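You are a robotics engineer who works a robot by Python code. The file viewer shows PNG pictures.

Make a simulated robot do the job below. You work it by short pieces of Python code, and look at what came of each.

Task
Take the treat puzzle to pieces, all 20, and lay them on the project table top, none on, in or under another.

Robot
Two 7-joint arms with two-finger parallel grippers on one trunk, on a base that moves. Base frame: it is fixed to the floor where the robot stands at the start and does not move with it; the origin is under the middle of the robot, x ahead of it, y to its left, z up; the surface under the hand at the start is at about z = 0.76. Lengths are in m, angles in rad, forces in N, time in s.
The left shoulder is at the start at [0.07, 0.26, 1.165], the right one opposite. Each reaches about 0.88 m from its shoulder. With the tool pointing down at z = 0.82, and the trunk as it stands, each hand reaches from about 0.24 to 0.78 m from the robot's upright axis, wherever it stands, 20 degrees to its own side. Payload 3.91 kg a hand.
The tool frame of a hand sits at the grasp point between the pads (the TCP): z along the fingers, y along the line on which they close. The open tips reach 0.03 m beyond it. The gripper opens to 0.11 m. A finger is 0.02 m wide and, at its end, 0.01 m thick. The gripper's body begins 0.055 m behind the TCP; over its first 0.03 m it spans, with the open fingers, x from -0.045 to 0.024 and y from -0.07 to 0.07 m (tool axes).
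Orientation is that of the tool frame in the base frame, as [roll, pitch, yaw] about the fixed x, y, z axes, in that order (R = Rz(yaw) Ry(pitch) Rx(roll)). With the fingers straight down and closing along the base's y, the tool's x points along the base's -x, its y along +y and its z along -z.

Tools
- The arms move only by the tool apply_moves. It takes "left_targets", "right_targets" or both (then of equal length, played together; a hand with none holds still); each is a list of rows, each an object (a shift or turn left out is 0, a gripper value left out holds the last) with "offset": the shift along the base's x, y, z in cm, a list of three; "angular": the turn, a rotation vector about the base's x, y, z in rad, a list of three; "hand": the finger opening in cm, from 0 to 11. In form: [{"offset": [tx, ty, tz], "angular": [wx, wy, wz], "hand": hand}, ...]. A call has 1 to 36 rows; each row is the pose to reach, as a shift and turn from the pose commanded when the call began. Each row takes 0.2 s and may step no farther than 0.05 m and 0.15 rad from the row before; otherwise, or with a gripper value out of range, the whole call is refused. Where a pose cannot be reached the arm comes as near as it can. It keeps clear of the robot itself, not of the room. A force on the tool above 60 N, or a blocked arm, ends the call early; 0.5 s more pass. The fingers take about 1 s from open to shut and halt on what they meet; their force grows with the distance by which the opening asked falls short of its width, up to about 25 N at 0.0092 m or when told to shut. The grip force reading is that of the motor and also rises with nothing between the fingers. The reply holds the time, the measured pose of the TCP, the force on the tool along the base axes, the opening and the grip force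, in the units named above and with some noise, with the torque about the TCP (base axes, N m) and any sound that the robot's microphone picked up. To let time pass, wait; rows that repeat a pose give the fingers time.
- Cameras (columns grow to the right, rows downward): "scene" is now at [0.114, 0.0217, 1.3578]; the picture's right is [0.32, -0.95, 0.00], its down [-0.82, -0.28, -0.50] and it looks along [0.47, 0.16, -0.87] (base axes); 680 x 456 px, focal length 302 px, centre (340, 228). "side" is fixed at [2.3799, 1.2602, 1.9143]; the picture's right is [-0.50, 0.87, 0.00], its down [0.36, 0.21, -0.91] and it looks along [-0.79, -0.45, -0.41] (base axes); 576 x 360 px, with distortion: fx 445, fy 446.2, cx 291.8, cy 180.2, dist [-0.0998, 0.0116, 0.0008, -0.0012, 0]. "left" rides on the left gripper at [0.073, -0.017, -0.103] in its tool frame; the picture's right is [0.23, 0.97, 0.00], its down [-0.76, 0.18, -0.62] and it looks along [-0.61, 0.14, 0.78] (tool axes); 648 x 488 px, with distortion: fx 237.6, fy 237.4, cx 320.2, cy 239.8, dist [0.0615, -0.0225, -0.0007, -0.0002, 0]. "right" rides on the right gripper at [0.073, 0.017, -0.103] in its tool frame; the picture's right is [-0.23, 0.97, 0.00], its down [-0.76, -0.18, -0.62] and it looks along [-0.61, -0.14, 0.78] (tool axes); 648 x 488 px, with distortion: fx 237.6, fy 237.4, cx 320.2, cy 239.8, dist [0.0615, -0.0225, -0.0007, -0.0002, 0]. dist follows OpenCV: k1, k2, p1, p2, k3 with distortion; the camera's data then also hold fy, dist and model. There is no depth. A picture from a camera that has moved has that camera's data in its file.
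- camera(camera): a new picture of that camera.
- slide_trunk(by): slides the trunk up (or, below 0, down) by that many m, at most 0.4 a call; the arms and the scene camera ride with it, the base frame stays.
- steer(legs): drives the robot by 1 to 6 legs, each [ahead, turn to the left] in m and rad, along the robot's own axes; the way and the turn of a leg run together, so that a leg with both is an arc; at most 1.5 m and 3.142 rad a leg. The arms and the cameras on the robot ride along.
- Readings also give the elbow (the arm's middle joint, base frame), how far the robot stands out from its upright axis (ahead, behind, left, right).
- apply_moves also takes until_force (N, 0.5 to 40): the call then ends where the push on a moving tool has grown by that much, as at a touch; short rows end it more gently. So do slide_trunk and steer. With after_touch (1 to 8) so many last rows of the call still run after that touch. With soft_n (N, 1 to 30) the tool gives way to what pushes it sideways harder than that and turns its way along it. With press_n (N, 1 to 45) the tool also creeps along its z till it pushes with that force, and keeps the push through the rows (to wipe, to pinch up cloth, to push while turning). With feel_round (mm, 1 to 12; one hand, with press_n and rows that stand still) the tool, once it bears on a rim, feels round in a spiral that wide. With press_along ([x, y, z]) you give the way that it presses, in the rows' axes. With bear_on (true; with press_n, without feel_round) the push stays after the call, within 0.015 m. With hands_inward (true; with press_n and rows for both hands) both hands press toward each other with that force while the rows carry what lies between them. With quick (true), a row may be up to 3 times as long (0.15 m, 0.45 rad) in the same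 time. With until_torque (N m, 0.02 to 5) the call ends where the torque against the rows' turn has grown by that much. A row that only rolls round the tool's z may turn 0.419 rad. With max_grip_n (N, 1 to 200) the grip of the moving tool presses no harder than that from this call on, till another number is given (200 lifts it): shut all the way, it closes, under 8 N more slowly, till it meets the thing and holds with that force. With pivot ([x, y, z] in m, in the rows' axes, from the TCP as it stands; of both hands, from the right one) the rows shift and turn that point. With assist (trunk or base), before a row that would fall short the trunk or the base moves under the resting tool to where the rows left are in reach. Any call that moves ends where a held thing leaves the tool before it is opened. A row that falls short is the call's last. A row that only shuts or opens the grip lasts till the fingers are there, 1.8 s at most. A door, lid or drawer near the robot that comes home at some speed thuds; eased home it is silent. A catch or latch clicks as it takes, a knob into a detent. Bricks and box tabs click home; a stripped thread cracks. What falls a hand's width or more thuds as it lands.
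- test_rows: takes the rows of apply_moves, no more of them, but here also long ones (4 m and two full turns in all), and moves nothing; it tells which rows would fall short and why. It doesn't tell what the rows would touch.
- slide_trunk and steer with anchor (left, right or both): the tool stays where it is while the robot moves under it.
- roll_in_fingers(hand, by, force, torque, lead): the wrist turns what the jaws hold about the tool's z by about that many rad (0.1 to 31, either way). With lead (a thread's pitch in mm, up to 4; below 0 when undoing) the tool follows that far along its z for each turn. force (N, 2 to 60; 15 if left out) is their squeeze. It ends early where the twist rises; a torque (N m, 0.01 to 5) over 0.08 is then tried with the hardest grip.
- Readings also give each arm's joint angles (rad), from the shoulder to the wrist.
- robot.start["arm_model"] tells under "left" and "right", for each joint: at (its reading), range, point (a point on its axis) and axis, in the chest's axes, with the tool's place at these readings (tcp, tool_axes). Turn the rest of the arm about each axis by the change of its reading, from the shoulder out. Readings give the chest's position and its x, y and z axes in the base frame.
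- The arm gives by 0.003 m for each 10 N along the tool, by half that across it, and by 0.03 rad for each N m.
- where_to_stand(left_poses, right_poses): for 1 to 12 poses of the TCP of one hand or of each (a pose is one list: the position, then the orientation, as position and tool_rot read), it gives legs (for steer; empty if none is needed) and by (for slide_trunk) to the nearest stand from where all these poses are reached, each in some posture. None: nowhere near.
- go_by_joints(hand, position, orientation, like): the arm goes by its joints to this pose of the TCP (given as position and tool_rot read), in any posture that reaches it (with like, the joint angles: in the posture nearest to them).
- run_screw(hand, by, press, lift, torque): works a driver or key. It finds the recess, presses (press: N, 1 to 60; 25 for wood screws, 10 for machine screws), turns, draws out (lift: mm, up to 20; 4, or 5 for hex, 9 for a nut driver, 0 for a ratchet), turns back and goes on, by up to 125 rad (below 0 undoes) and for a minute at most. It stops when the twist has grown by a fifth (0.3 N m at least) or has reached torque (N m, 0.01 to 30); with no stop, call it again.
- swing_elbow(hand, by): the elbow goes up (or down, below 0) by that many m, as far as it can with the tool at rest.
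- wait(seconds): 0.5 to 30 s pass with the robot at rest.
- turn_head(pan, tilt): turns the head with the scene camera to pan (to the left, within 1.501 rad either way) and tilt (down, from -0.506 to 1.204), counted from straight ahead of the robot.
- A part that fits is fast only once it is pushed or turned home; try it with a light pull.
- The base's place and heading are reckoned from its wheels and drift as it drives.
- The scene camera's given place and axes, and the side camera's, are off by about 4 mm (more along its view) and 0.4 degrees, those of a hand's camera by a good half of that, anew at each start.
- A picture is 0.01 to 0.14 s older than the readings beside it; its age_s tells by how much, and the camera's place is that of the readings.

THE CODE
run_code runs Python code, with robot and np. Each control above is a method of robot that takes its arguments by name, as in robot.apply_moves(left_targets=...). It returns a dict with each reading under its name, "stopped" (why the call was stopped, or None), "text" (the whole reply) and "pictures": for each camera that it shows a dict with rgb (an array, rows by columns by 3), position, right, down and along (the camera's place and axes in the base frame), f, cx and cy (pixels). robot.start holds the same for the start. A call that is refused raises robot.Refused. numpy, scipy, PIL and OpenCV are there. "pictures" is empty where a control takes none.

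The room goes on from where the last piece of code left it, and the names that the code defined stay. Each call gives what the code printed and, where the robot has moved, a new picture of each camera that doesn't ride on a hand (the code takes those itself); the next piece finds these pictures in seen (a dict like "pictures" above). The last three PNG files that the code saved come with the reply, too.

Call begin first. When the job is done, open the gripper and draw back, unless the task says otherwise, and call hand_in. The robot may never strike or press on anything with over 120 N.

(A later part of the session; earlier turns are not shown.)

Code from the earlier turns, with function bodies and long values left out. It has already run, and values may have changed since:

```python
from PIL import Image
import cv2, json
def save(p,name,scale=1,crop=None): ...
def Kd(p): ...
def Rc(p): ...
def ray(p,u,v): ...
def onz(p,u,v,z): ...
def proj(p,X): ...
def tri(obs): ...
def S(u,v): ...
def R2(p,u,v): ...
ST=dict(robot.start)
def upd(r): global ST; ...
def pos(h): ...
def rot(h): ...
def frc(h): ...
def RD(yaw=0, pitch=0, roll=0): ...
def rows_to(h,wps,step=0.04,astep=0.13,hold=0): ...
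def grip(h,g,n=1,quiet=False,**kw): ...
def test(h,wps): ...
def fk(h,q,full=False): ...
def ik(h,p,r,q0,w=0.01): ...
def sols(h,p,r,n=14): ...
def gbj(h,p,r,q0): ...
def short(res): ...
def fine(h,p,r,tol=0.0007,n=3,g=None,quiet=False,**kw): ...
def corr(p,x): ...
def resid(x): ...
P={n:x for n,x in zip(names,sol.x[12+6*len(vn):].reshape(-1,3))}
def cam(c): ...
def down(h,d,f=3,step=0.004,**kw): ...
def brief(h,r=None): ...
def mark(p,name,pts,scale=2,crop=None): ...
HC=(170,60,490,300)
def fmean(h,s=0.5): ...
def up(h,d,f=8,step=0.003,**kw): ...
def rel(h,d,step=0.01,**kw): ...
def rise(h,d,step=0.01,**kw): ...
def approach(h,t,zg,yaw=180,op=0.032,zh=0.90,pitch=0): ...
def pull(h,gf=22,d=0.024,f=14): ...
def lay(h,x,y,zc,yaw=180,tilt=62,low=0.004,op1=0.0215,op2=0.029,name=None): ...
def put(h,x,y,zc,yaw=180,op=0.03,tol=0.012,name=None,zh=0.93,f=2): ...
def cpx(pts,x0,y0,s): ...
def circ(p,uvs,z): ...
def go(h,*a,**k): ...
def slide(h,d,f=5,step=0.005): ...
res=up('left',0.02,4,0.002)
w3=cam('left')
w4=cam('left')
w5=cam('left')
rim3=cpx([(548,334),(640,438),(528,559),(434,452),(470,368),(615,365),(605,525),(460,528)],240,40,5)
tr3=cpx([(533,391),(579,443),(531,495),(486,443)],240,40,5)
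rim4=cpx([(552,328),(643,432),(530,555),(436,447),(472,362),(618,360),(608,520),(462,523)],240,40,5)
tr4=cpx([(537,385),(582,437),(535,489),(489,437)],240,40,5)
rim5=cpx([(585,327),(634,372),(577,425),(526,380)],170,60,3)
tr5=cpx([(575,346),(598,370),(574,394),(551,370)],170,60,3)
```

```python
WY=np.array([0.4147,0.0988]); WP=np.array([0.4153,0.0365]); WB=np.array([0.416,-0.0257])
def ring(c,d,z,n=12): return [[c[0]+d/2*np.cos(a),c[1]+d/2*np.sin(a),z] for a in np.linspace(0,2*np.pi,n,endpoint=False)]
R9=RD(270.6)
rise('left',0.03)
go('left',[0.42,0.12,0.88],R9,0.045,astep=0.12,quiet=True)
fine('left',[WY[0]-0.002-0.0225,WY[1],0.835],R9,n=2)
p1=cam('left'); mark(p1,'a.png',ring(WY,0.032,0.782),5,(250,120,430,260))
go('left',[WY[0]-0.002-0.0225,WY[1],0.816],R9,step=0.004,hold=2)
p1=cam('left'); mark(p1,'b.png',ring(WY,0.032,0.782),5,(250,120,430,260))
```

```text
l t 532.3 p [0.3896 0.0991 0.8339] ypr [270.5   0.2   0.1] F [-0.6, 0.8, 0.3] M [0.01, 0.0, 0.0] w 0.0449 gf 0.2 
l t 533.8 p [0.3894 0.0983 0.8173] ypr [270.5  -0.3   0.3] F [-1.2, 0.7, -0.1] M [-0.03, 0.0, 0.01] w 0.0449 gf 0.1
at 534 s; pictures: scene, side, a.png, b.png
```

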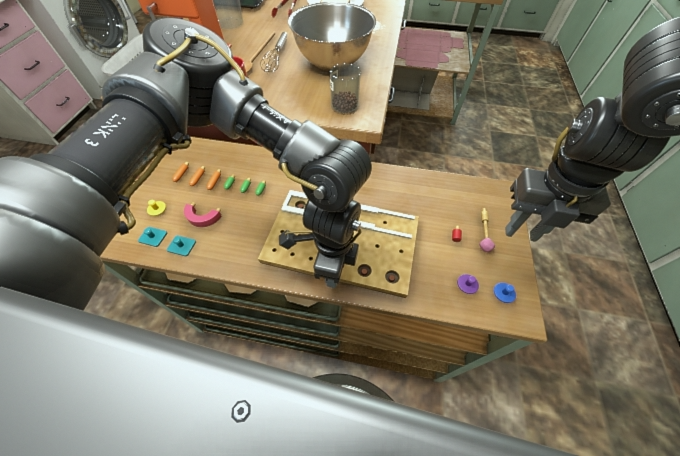

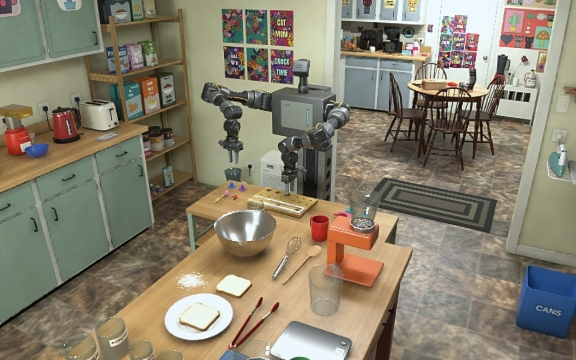

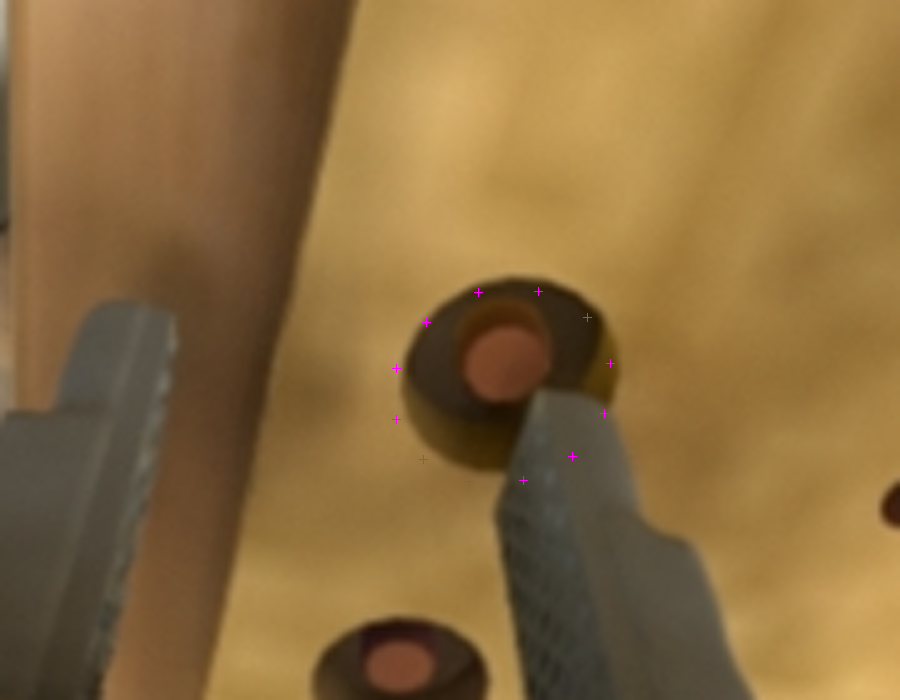

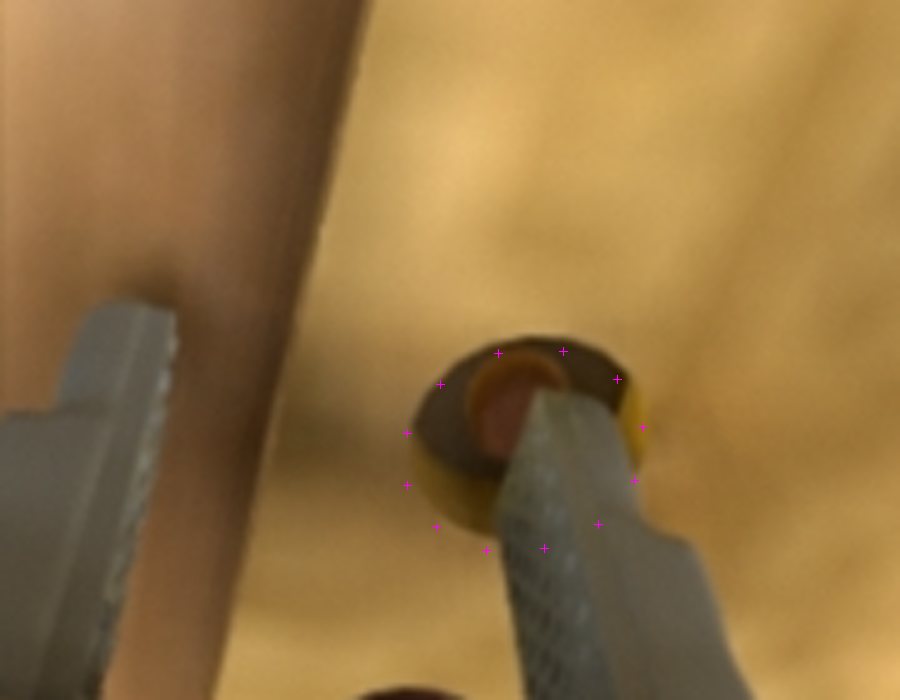

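```python
def tool2w(h,X): return pos(h)+rot(h).apply(np.array(X,float))
w=ST['left_grip_width']/2
pts=tool2w('left',[[0.01,w,0.03],[-0.01,w,0.03],[0.01,w+0.01,0.03],[0.01,-w,0.03],[0.01,-w-0.01,0.03],[0.01,w,0.0],[0.01,-w,0.0]])
print((proj(p1,pts)-[250,120]+.5)*5-.5)
mark(p1,'a.png',pts,5,(250,120,430,260))
rimp=cpx([(535,335),(412,440),(470,525),(440,375),(600,352),(642,410),(430,492)],250,120,5)
for z in [0.782,0.780,0.784]: print(z,circ(p1,rimp,z))
zt=pos('left')[2]-0.03
for uv in cpx([(540,391),(497,515),(177,316)],250,120,5): print(rot('left').inv().apply(onz(p1,*uv,zt)-pos('left')))
```

```text
[[530.2995 412.5133]
 [483.1996 538.4902]
 [605.6397 428.0709]
 [174.5278 337.4705]
 [ 90.3522 319.3474]
 [562.865  554.651 ]
 [140.075  473.0405]]
0.782 (array([0.4144, 0.1014]), np.float64(0.03042015336831626))
0.78 (array([0.415 , 0.1003]), np.float64(0.03086628365709357))
0.784 (array([0.4138, 0.1025]), np.float64(0.029974023079532605))
[0.0131 0.0227 0.03  ]
[-0.006   0.0231  0.0301]
[ 0.0129 -0.0225  0.0298]
at 534 s; pictures: a.png
```

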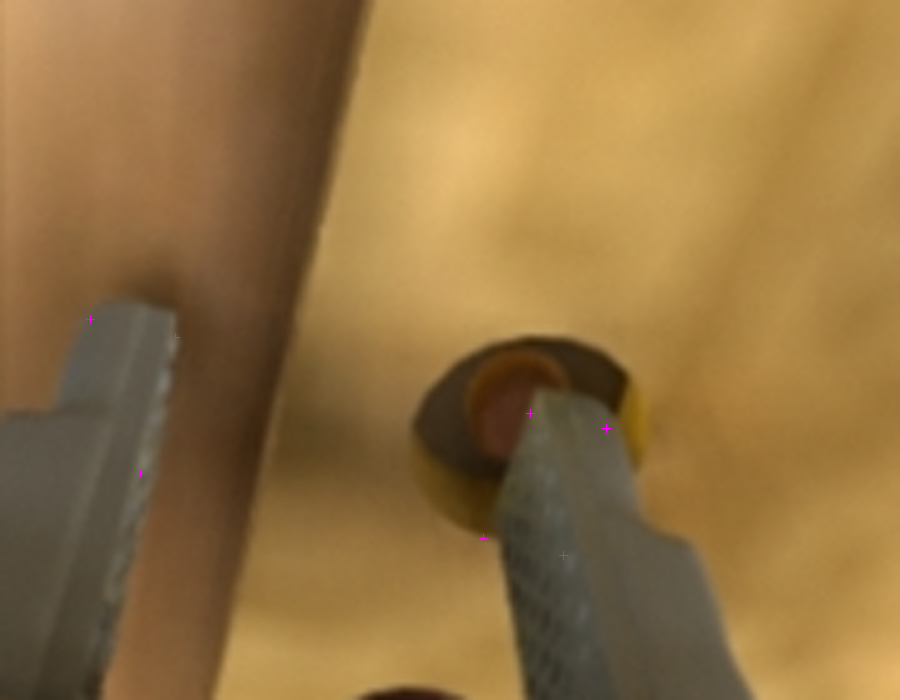

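```python
WC=(250,120,430,260)
down('left',0.013,2,0.001); fmean('left',1.0)
mark(cam('left'),'a.png',[],5,WC)
```

```text
l t 536.2 p [0.3899 0.0979 0.8094] ypr [270.5  -0.4   0.4] F [0.1, -0.1, -0.1] M [0.05, -0.01, -0.03] w 0.0449 gf 0.4 STOP: stopped in row 10 (left hand): the force on the tool changed by as much as was asked; the commanded pose now l
l t 537.2 p [0.3899 0.0979 0.8094] ypr [270.5  -0.4   0.4] F [0.5, 0.2, 1.1] M [0.04, 0.01, 0.0] w 0.0449 gf 0.1
at 537 s; pictures: scene, side, a.png
```

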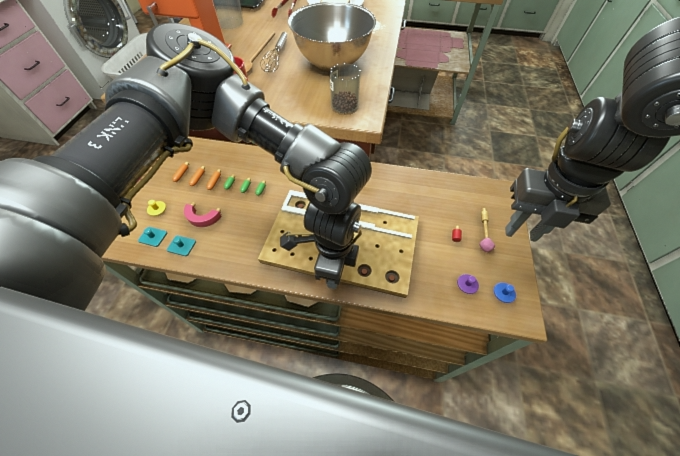

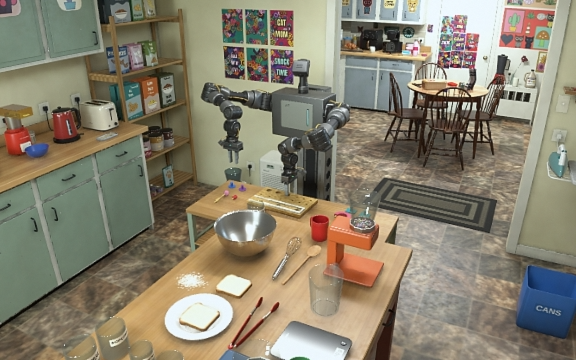

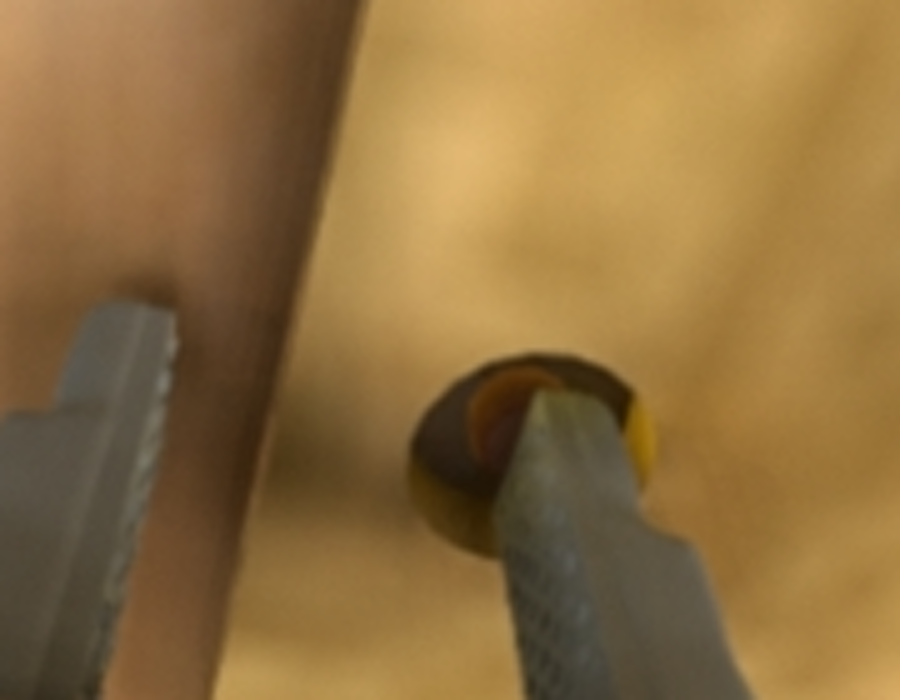

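```python
def favg(h,n=5,pr=True):
    Fs=[];Ms=[];Ps=[]
    for i in range(n):
        upd(robot.wait(seconds=0.5)); Fs.append(frc(h)); Ms.append(ST[h+'_moment']); Ps.append(pos(h))
    f=np.mean(Fs,0); m=np.mean(Ms,0)
    if pr: print('  avg F',np.round(f,2),'M',np.round(m,3),'p',np.mean(Ps,0),'w',ST[h+'_grip_width'],'gf',ST[h+'_grasp_force'])
    return f,m
def nudge(h,d,g=None,n=1,hold=1,**kw):
    rows=[{'offset':[float(x)*100*(i+1)/n for x in d]} for i in range(n)]
    if g is not None:
        for r_ in rows: r_['hand']=g*100
    rows+=[rows[-1]]*hold
    res=upd(robot.apply_moves(**{h+'_targets':rows},**kw))
    if res['stopped']: brief(h)
    return res
favg('left')
nudge('left',[0,0,-0.001]); favg('left')
mark(cam('left'),'a.png',[],5,WC)
```

```text
avg F [-0.14  0.38  0.68] M [ 0.01  -0.018  0.006] p [0.3899 0.0979 0.8094] w 0.0449 gf 0.1
  avg F [-0.18 -0.88  2.74] M [-0.036 -0.072 -0.02 ] p [0.3901 0.0992 0.8092] w 0.0449 gf 0.0
at 543 s; pictures: scene, side, a.png
```

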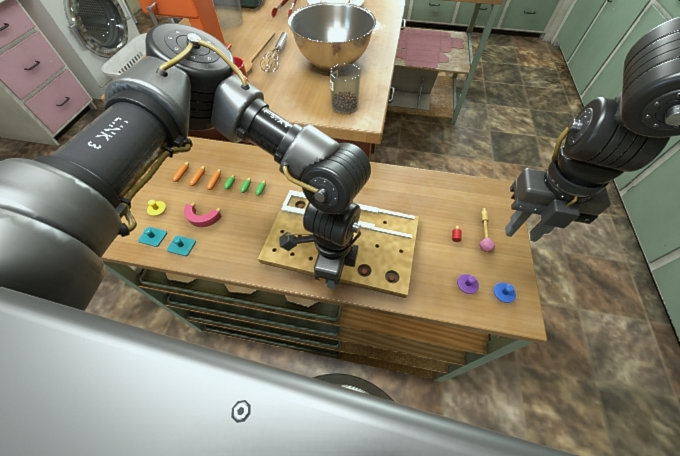

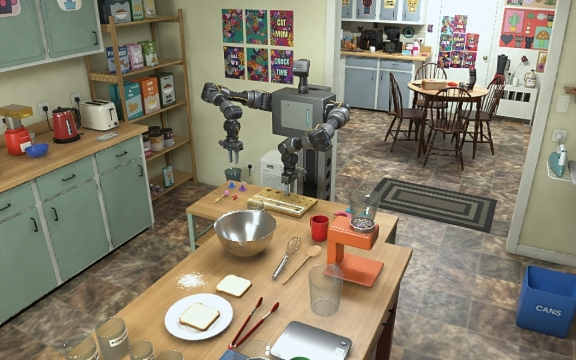

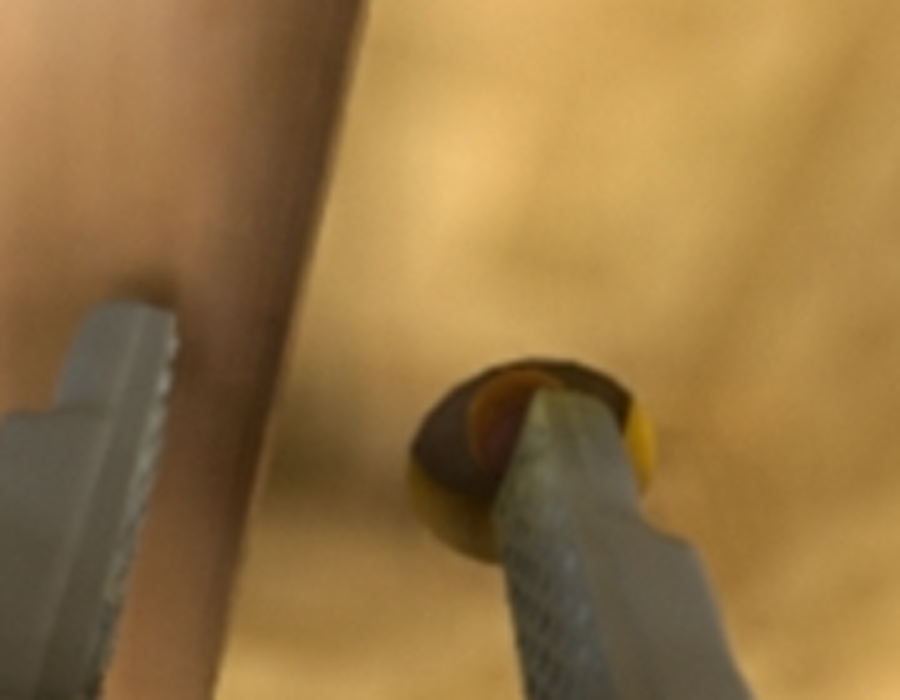

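```python
rows=[{'hand':4.5-0.4*i} for i in (1,2,3,4)]
upd(robot.apply_moves(left_targets=rows+[rows[-1]],max_grip_n=10)); brief('left'); favg('left',3)
mark(cam('left'),'a.png',[],5,WC)
nudge('left',[0,0,0.004],n=2); grip('left',0.039,n=2)
mark(cam('left'),'b.png',[],5,WC)
```

```text
l t 544.3 p [0.3906 0.0998 0.8092] ypr [270.5  -0.4   0.5] F [1.1, -0.3, 3.9] M [0.0, -0.07, 0.04] w 0.0302 gf 0.1 
  avg F [0.8  0.33 3.13] M [ 0.017 -0.077  0.01 ] p [0.3906 0.0998 0.8092] w 0.0302 gf 0.6
l t 547.3 p [0.39   0.0986 0.8117] ypr [270.5  -0.3   0.3] F [0.6, 0.3, -0.5] M [-0.04, 0.0, 0.0] w 0.0391 gf 0.0
at 547 s; pictures: scene, side, a.png, b.png
```

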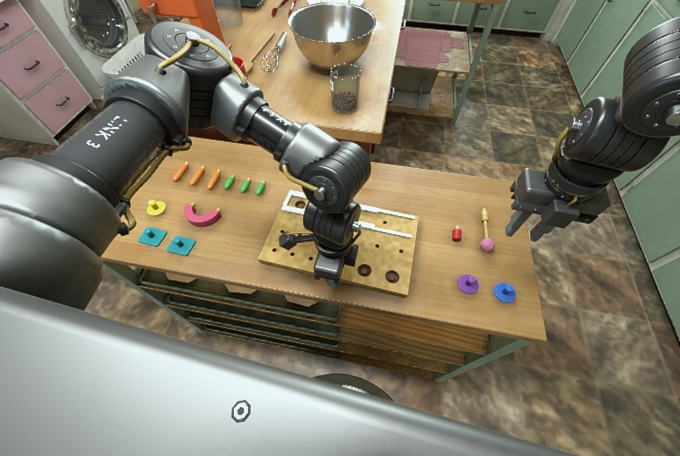

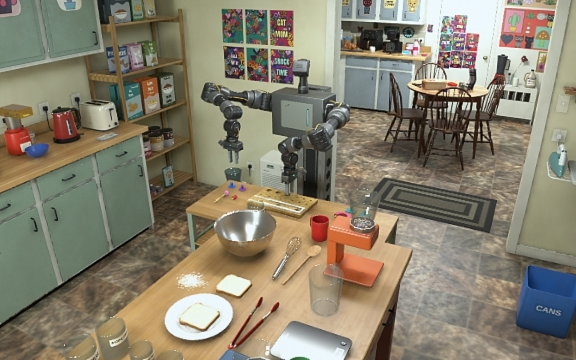

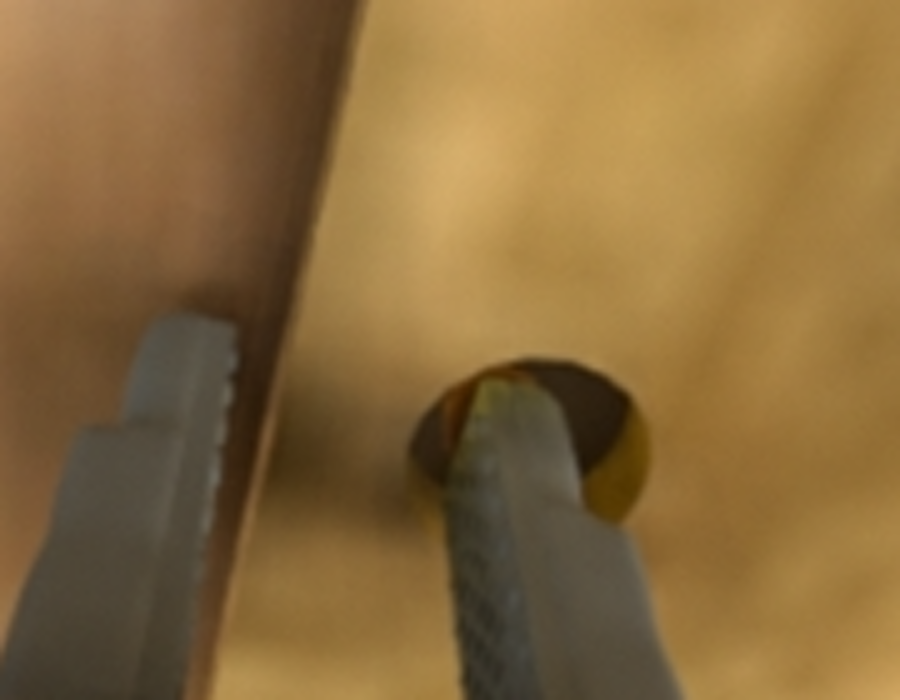

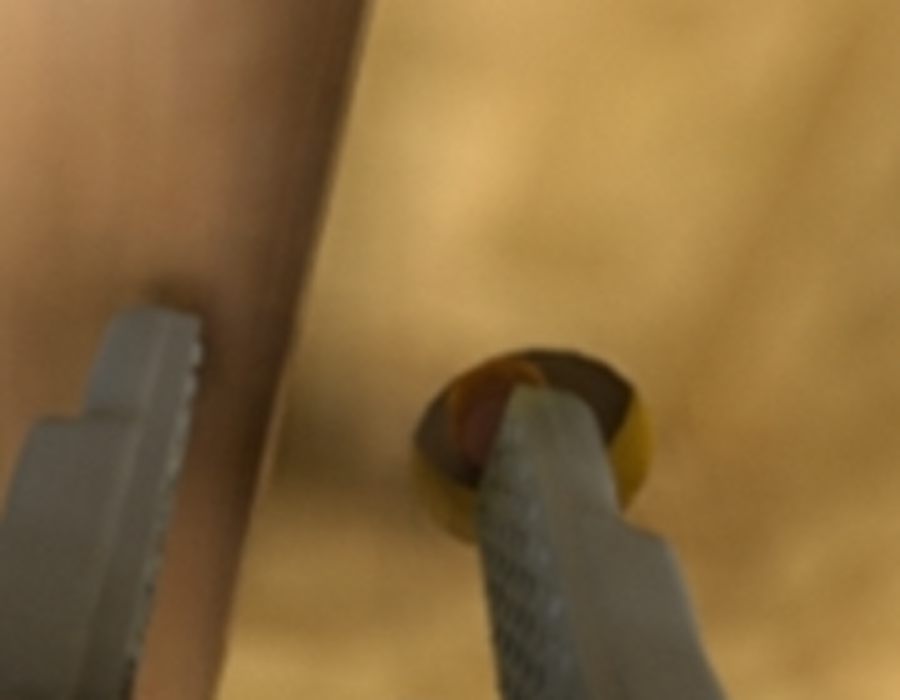

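```python
grip('left',0.044,n=2,quiet=True)
down('left',0.008,2,0.001); nudge('left',[0,0,-0.0007]); favg('left',3)
mark(cam('left'),'a.png',[],5,WC)
rows=[{'hand':4.4-0.4*i} for i in (1,2,3,4)]
upd(robot.apply_moves(left_targets=rows+[rows[-1]]*2)); brief('left'); favg('left',3)
mark(cam('left'),'b.png',[],5,WC)
nudge('left',[0,0,0.006],n=2); grip('left',0.052,n=3)
mark(cam('left'),'c.png',[],5,WC)
```

```text
l t 549.7 p [0.3891 0.0985 0.809 ] ypr [270.5  -0.3   0.3] F [-1.3, 0.7, 0.9] M [0.0, 0.02, -0.03] w 0.0439 gf 0.0 STOP: stopped in row 5 (left hand): the force on the tool changed by as much as was asked; the commanded pose now li
  avg F [0.13 0.57 0.5 ] M [-0.007 -0.01  -0.007] p [0.3891 0.0985 0.809 ] w 0.0439 gf 0.1
l t 554.2 p [0.3891 0.0981 0.8088] ypr [270.5  -0.2   0.3] F [-0.4, 0.2, 2.8] M [0.0, -0.02, 0.03] w 0.028 gf 0.1 
  avg F [-0.27  0.5   2.83] M [ 0.033 -0.057  0.   ] p [0.3891 0.0981 0.8087] w 0.028 gf 0.0
l t 557.7 p [0.389  0.099  0.8149] ypr [270.5  -0.2   0.3] F [-0.5, -0.5, 0.3] M [0.02, 0.0, 0.01] w 0.0522 gf 0.0
at 558 s; pictures: scene, side, a.png, b.png, c.png
```

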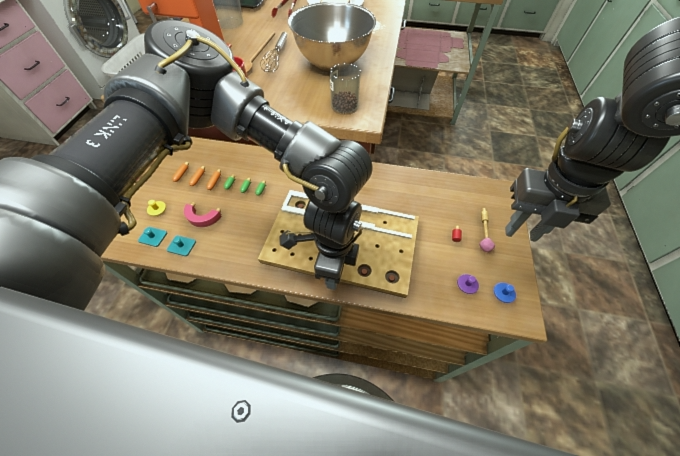

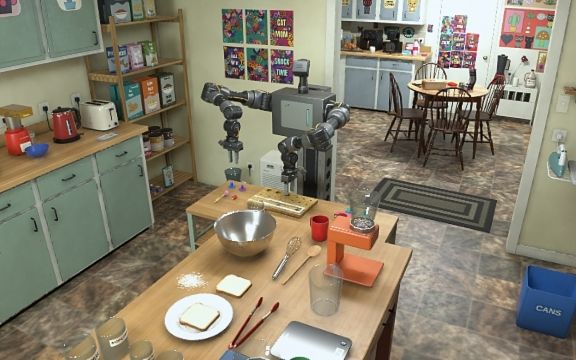

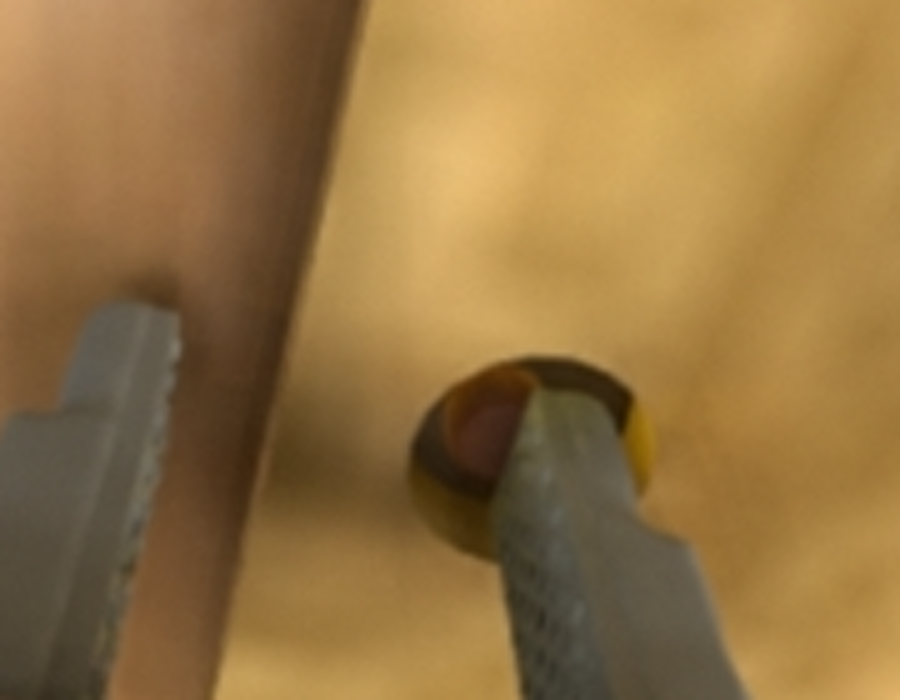

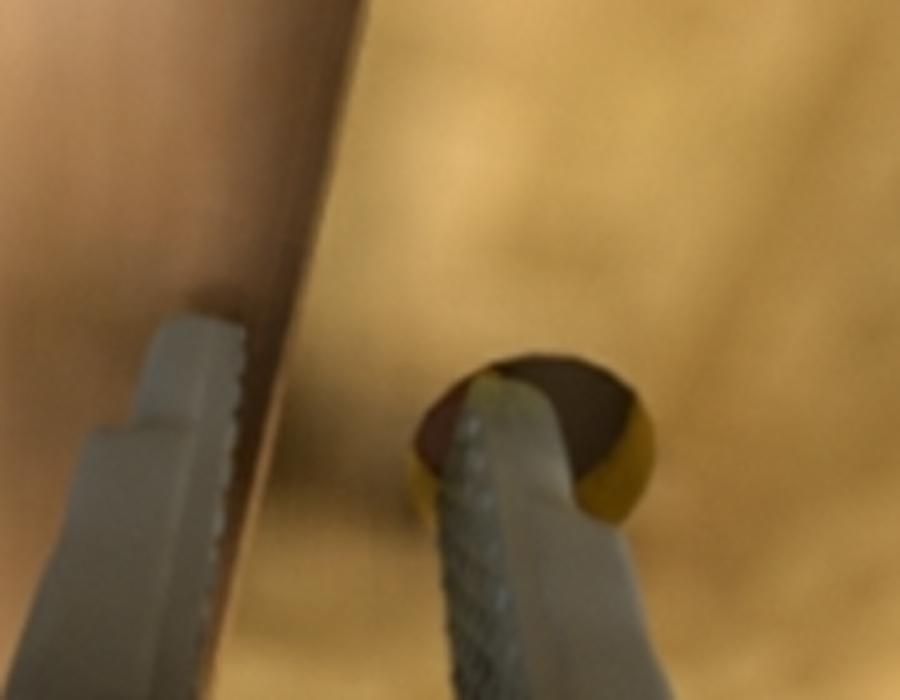

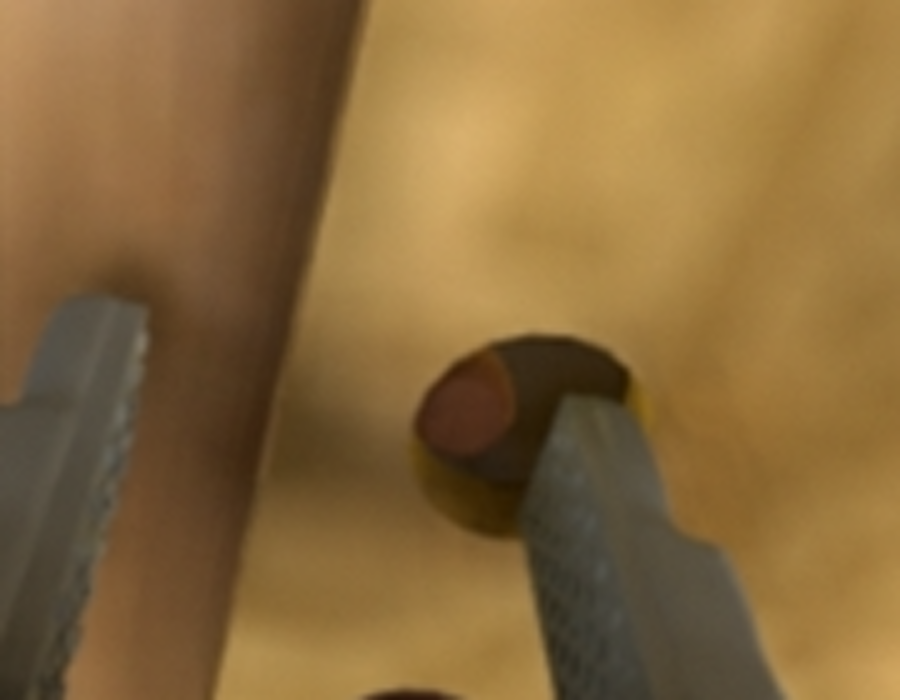

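```python
nudge('left',[0.0078,0,0],g=0.036,n=3,hold=2); brief('left')
mark(cam('left'),'a.png',[],5,WC)
down('left',0.018,2,0.001); favg('left',3)
mark(cam('left'),'b.png',[],5,WC)
```

```text
l t 558.8 p [0.3988 0.0983 0.815 ] ypr [270.5  -0.2   0.2] F [0.5, 0.2, 0.1] M [0.01, -0.03, 0.02] w 0.0359 gf 0.2 
l t 562.9 p [0.398  0.098  0.7988] ypr [270.5  -0.1   0.3] F [0.3, -0.1, -0.5] M [0.02, -0.03, -0.01] w 0.0359 gf 0.0 STOP: stopped in row 18 (left hand): the force on the tool changed by as much as was asked; the commanded pose now l
  avg F [ 0.57 -0.2   0.33] M [0.013 0.    0.003] p [0.398  0.098  0.7988] w 0.0359 gf 0.0
at 564 s; pictures: scene, side, a.png, b.png
```

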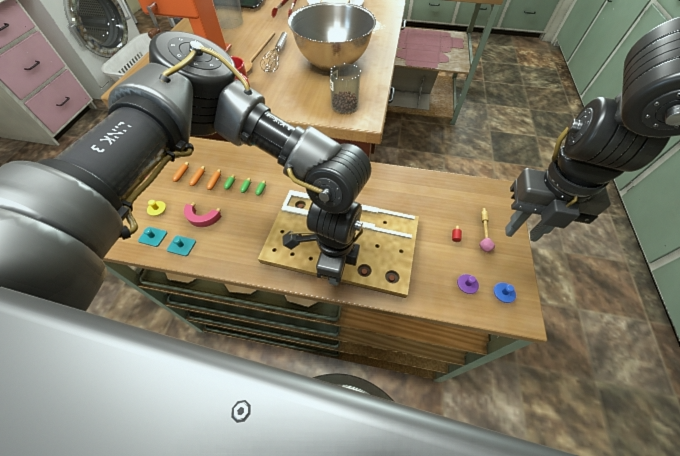

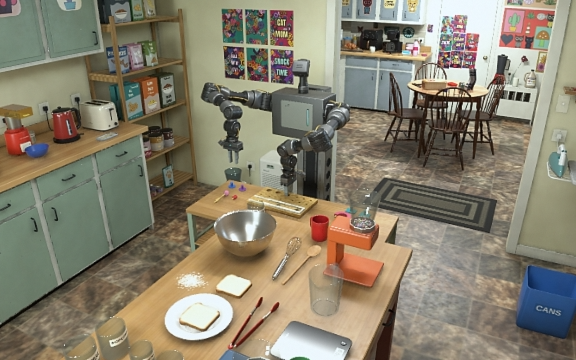

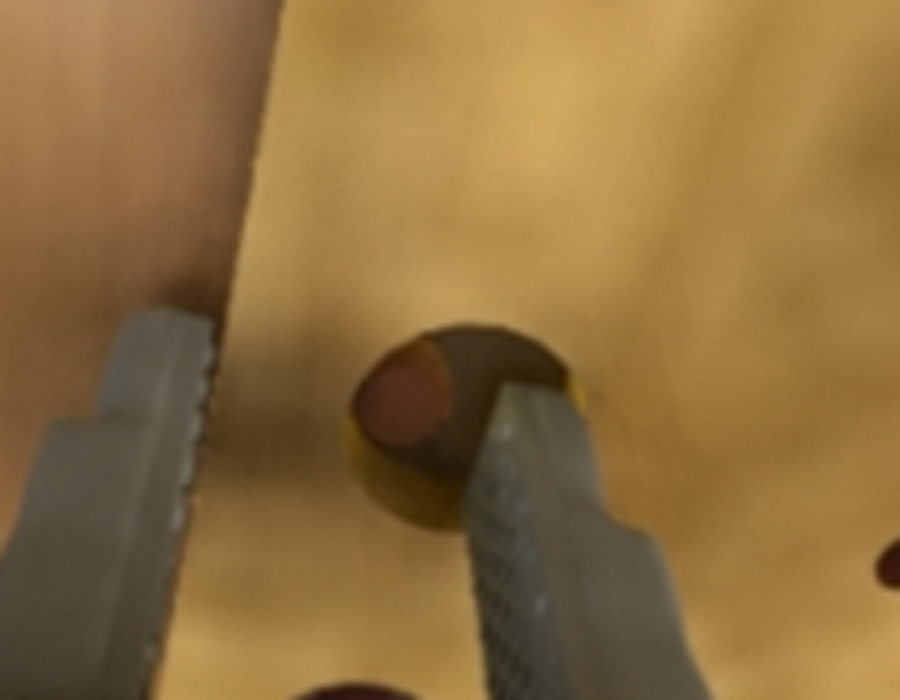

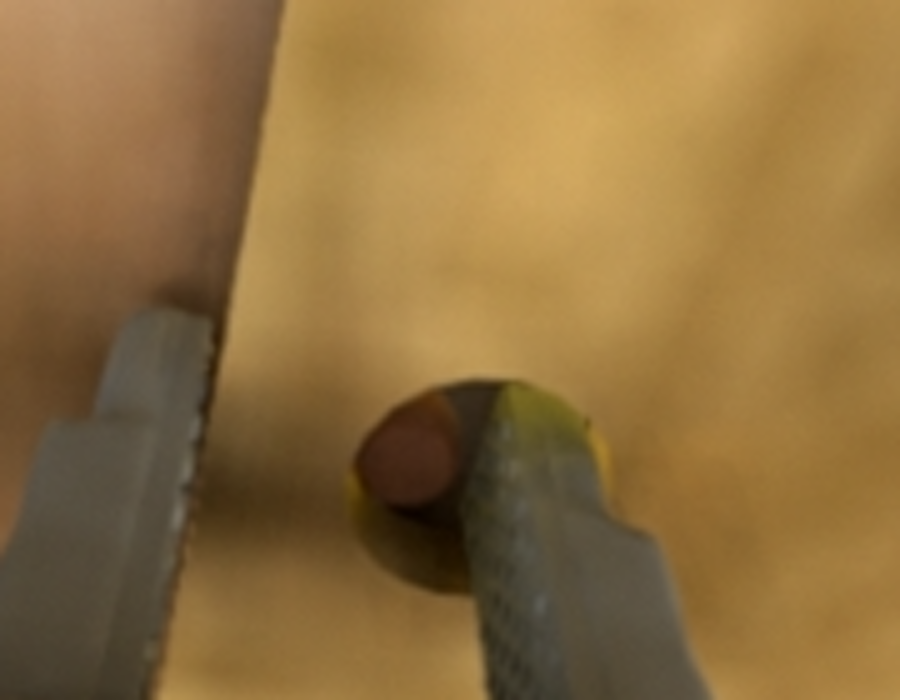

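```python
nudge('left',[-0.0005,0,0.0005])
grip('left',0.0,n=2,max_grip_n=3); favg('left',3)
mark(cam('left'),'a.png',[],5,WC)
nudge('left',[0,0,0.005],n=5); favg('left',3)
mark(cam('left'),'b.png',[],5,WC)
```

```text
l t 570.3 p [0.397  0.0982 0.8002] ypr [270.3  -0.2   0.1] F [-2.7, -0.8, -0.6] M [0.0, 0.1, -0.02] w 0.0311 gf 3.0 
  avg F [-2.7   0.23  0.93] M [ 0.003  0.08  -0.043] p [0.397  0.0982 0.8002] w 0.0311 gf 3.5
  avg F [-1.1  -0.47 -2.57] M [ 0.04   0.013 -0.047] p [0.3971 0.0976 0.8038] w 0.0315 gf 4.4
at 576 s; pictures: scene, side, a.png, b.png
```

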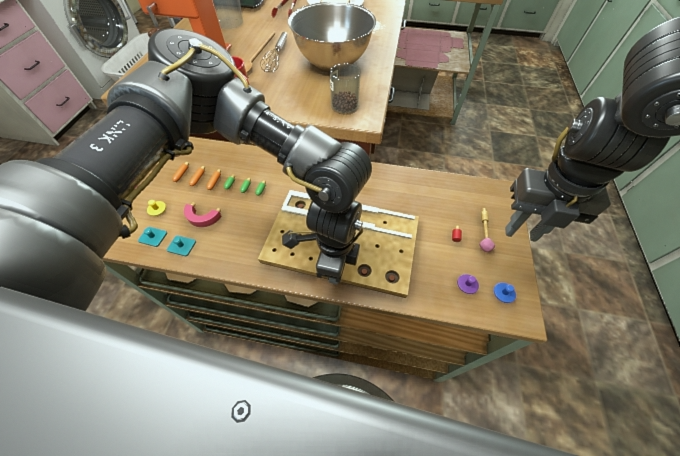

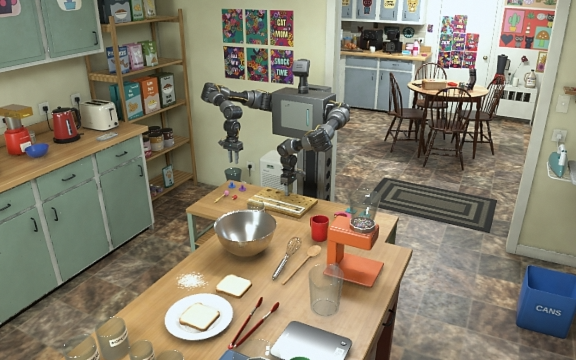

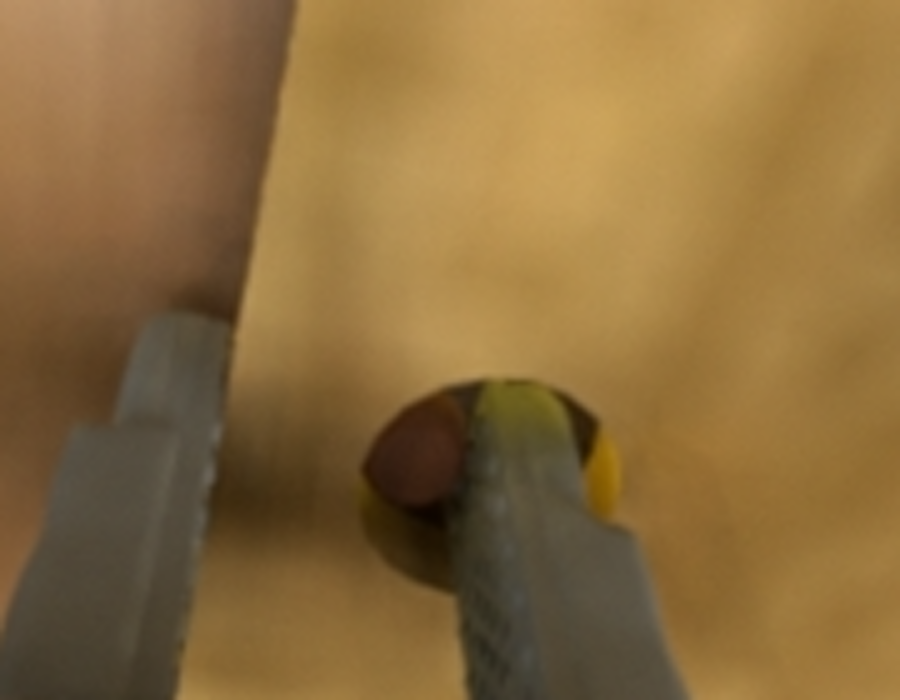

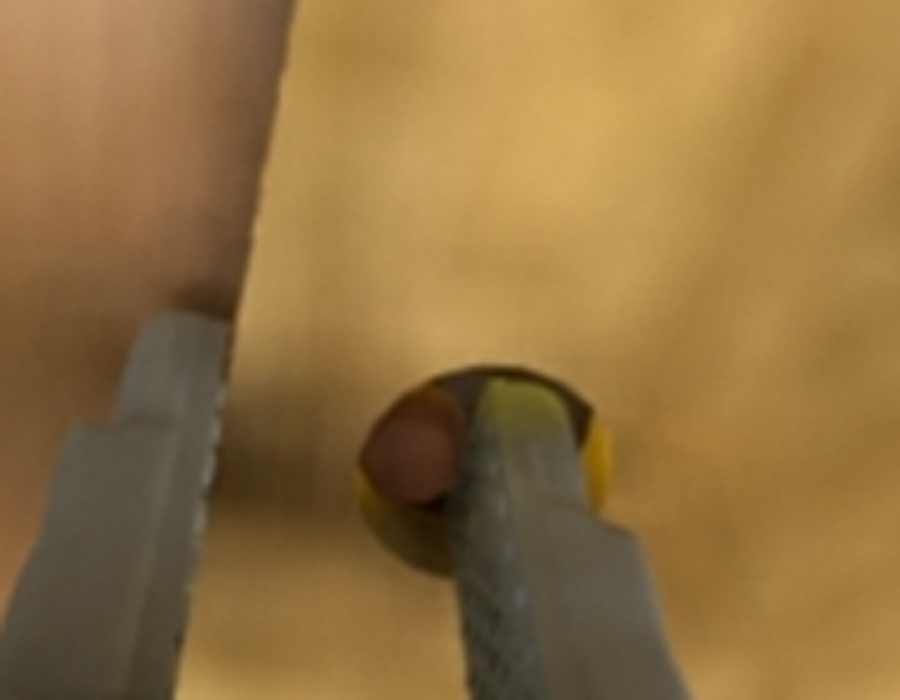

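```python
def strip(ps,name,crop=(290,160,400,250),s=3):
    ims=[cv2.resize(np.asarray(p['rgb']).astype(np.uint8)[crop[1]:crop[3],crop[0]:crop[2]],None,fx=s,fy=s,interpolation=cv2.INTER_CUBIC) for p in ps]
    while len(ims)%3: ims.append(np.zeros_like(ims[0]))
    Image.fromarray(np.vstack([np.hstack(ims[i:i+3]) for i in range(0,len(ims),3)])).save(name)
L=[]
nudge('left',[0,0,0.004],n=4); brief('left'); L.append(cam('left'))
for i in range(5):
    nudge('left',[0,0,0.001],hold=2); brief('left'); L.append(cam('left'))
    if ST['left_grip_width']<0.027: break
strip(L,'a.png',(270,160,390,250))
```

```text
l t 579.4 p [0.3977 0.0978 0.8079] ypr [270.3  -0.2   0.2] F [-1.1, 0.9, -1.3] M [0.02, -0.04, -0.05] w 0.0319 gf 4.4 
l t 580.5 p [0.3977 0.0975 0.8098] ypr [270.9   0.1   0.3] F [-1.1, 0.5, -1.6] M [0.04, 0.0, -0.03] w 0.0321 gf 2.9 
l t 581.5 p [0.3977 0.0987 0.8113] ypr [270.8  -0.1   0.4] F [2.7, -0.7, -0.9] M [0.01, -0.08, -0.01] w 0.0321 gf 3.0 
l t 582.4 p [0.3982 0.1002 0.812 ] ypr [270.8  -0.1   0.5] F [2.7, 0.1, -0.9] M [0.02, -0.09, -0.03] w 0.0321 gf 3.3 
l t 583.3 p [0.3981 0.0986 0.8134] ypr [270.8  -0.1   0.4] F [2.6, 0.2, 1.0] M [0.05, -0.08, -0.04] w 0.0321 gf 3.8 
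l t 584.3 p [0.3973 0.099  0.8142] ypr [270.6  -0.1   0.4] F [0.1, 0.4, 0.6] M [-0.01, 0.0, -0.04] w 0.0321 gf 3.8
at 585 s; pictures: scene, side, a.png
```

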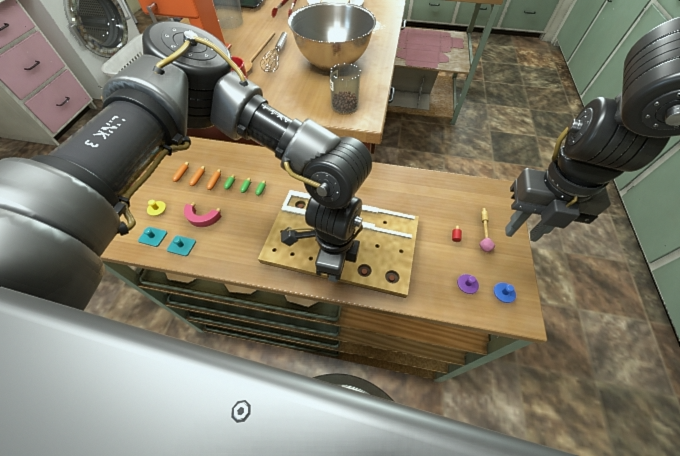

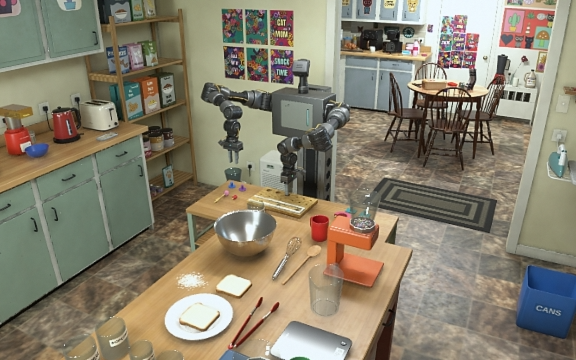

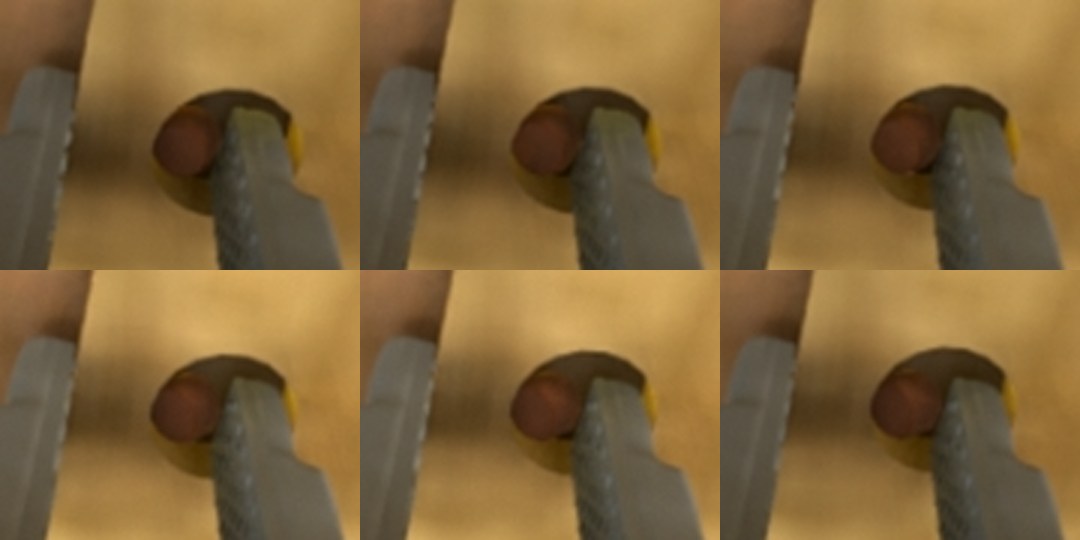

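```python
favg('left',3)
mark(cam('left'),'a.png',[],9,(290,170,390,245))
s2=cam('scene'); u,v=proj(s2,[WY[0],WY[1],0.78])[0].astype(int); save(s2,'b.png',10,(u-30,v-30,u+30,v+30))
```

```text
avg F [-0.8   0.57  0.23] M [ 0.007  0.027 -0.037] p [0.3973 0.0991 0.8142] w 0.0321 gf 2.8
at 589 s; pictures: scene, side, a.png, b.png
```

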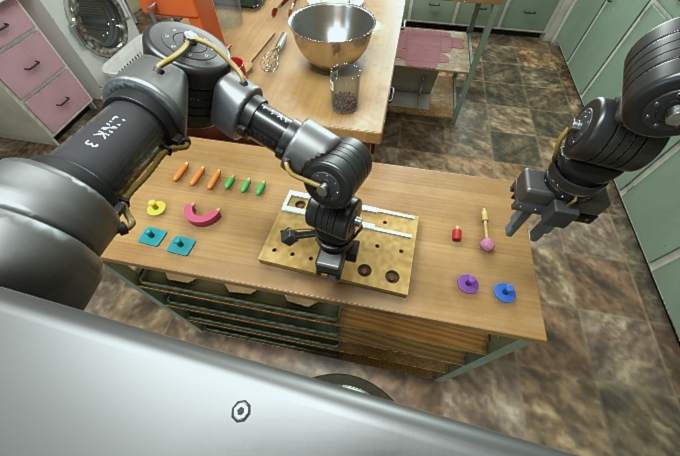

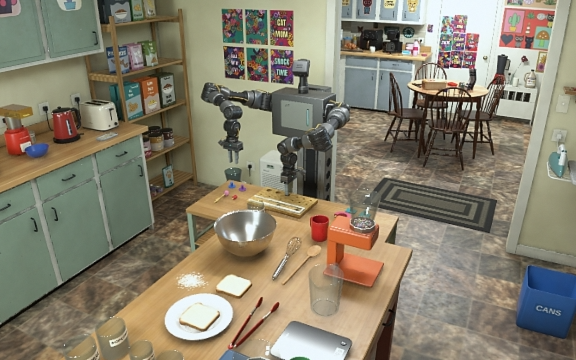

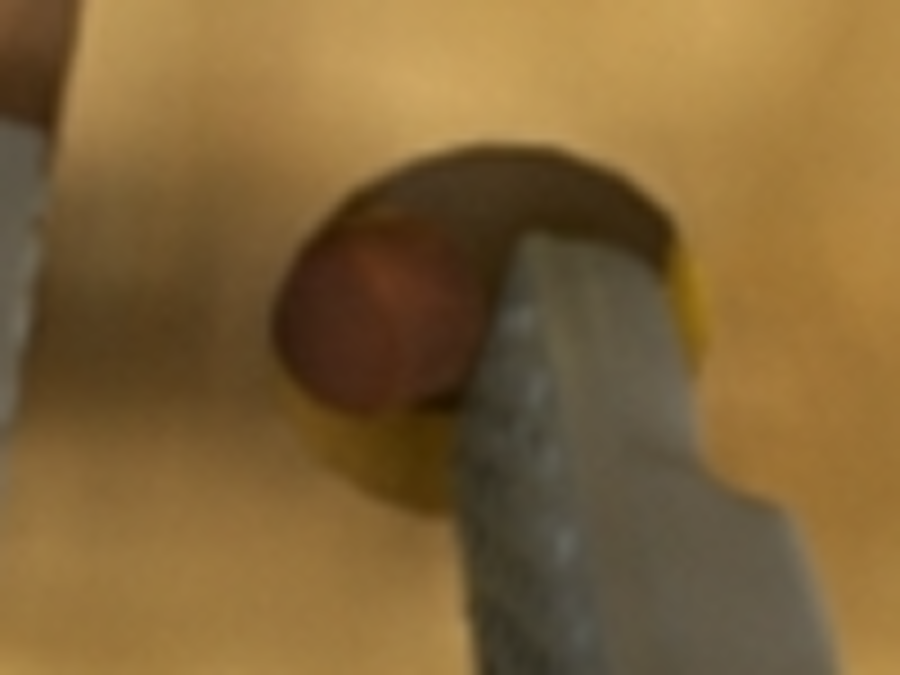

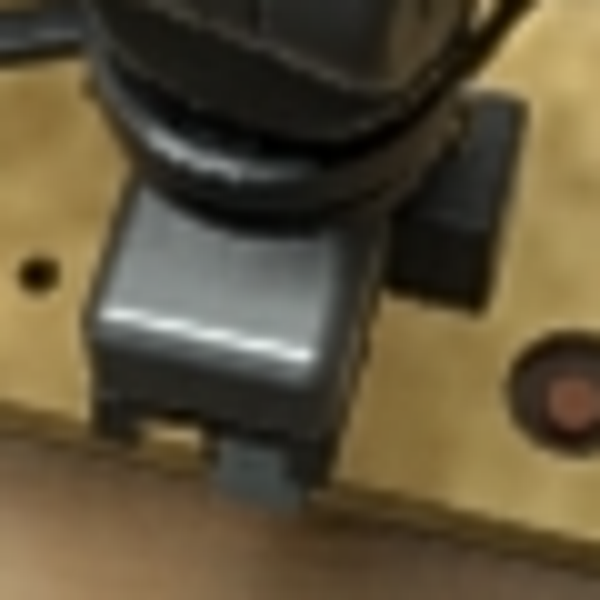

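```python
L=[]
for i in range(6):
    nudge('left',[0,0,0.001],hold=2); brief('left'); L.append(cam('left'))
    if ST['left_grip_width']<0.027: break
strip(L,'a.png',(270,160,390,250))
```

```text
l t 591.7 p [0.3977 0.0988 0.8155] ypr [270.9   0.    0.4] F [1.8, 0.3, 0.3] M [-0.01, -0.08, 0.0] w 0.0317 gf 1.8 
l t 593.6 p [0.3977 0.0986 0.8157] ypr [270.6  -0.2   0.2] F [1.0, -1.3, -0.4] M [0.02, -0.03, -0.01] w 0.0183 gf 0.7
at 594 s; pictures: scene, side, a.png
```

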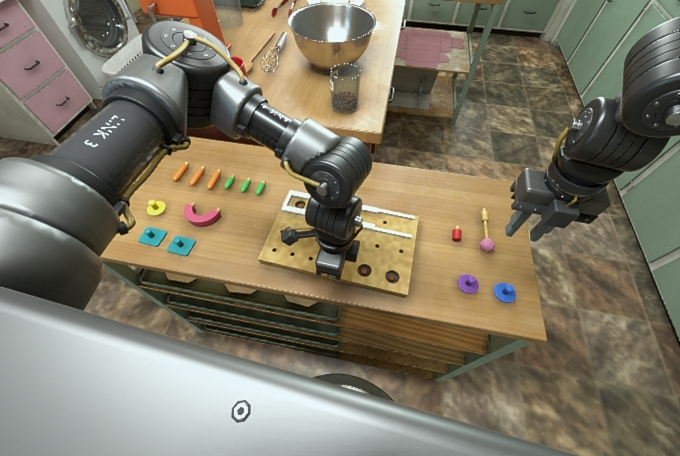

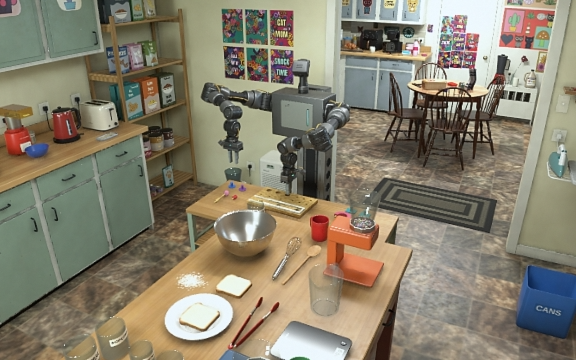

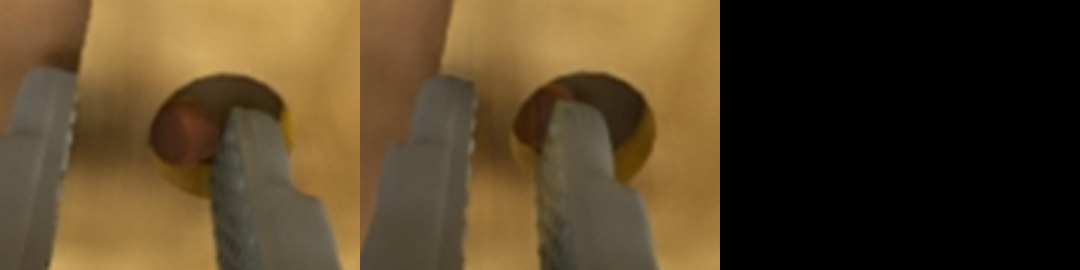

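```python
nudge('left',[0,0,0.003],g=0.036,n=2,hold=3,max_grip_n=3); brief('left')
mark(cam('left'),'a.png',[],9,(290,170,390,245))
```

```text
l t 595.4 p [0.3973 0.0979 0.8194] ypr [270.6  -0.2   0.2] F [-0.5, 0.8, 0.0] M [0.01, 0.0, 0.01] w 0.0363 gf 0.0
at 595 s; pictures: scene, side, a.png
```

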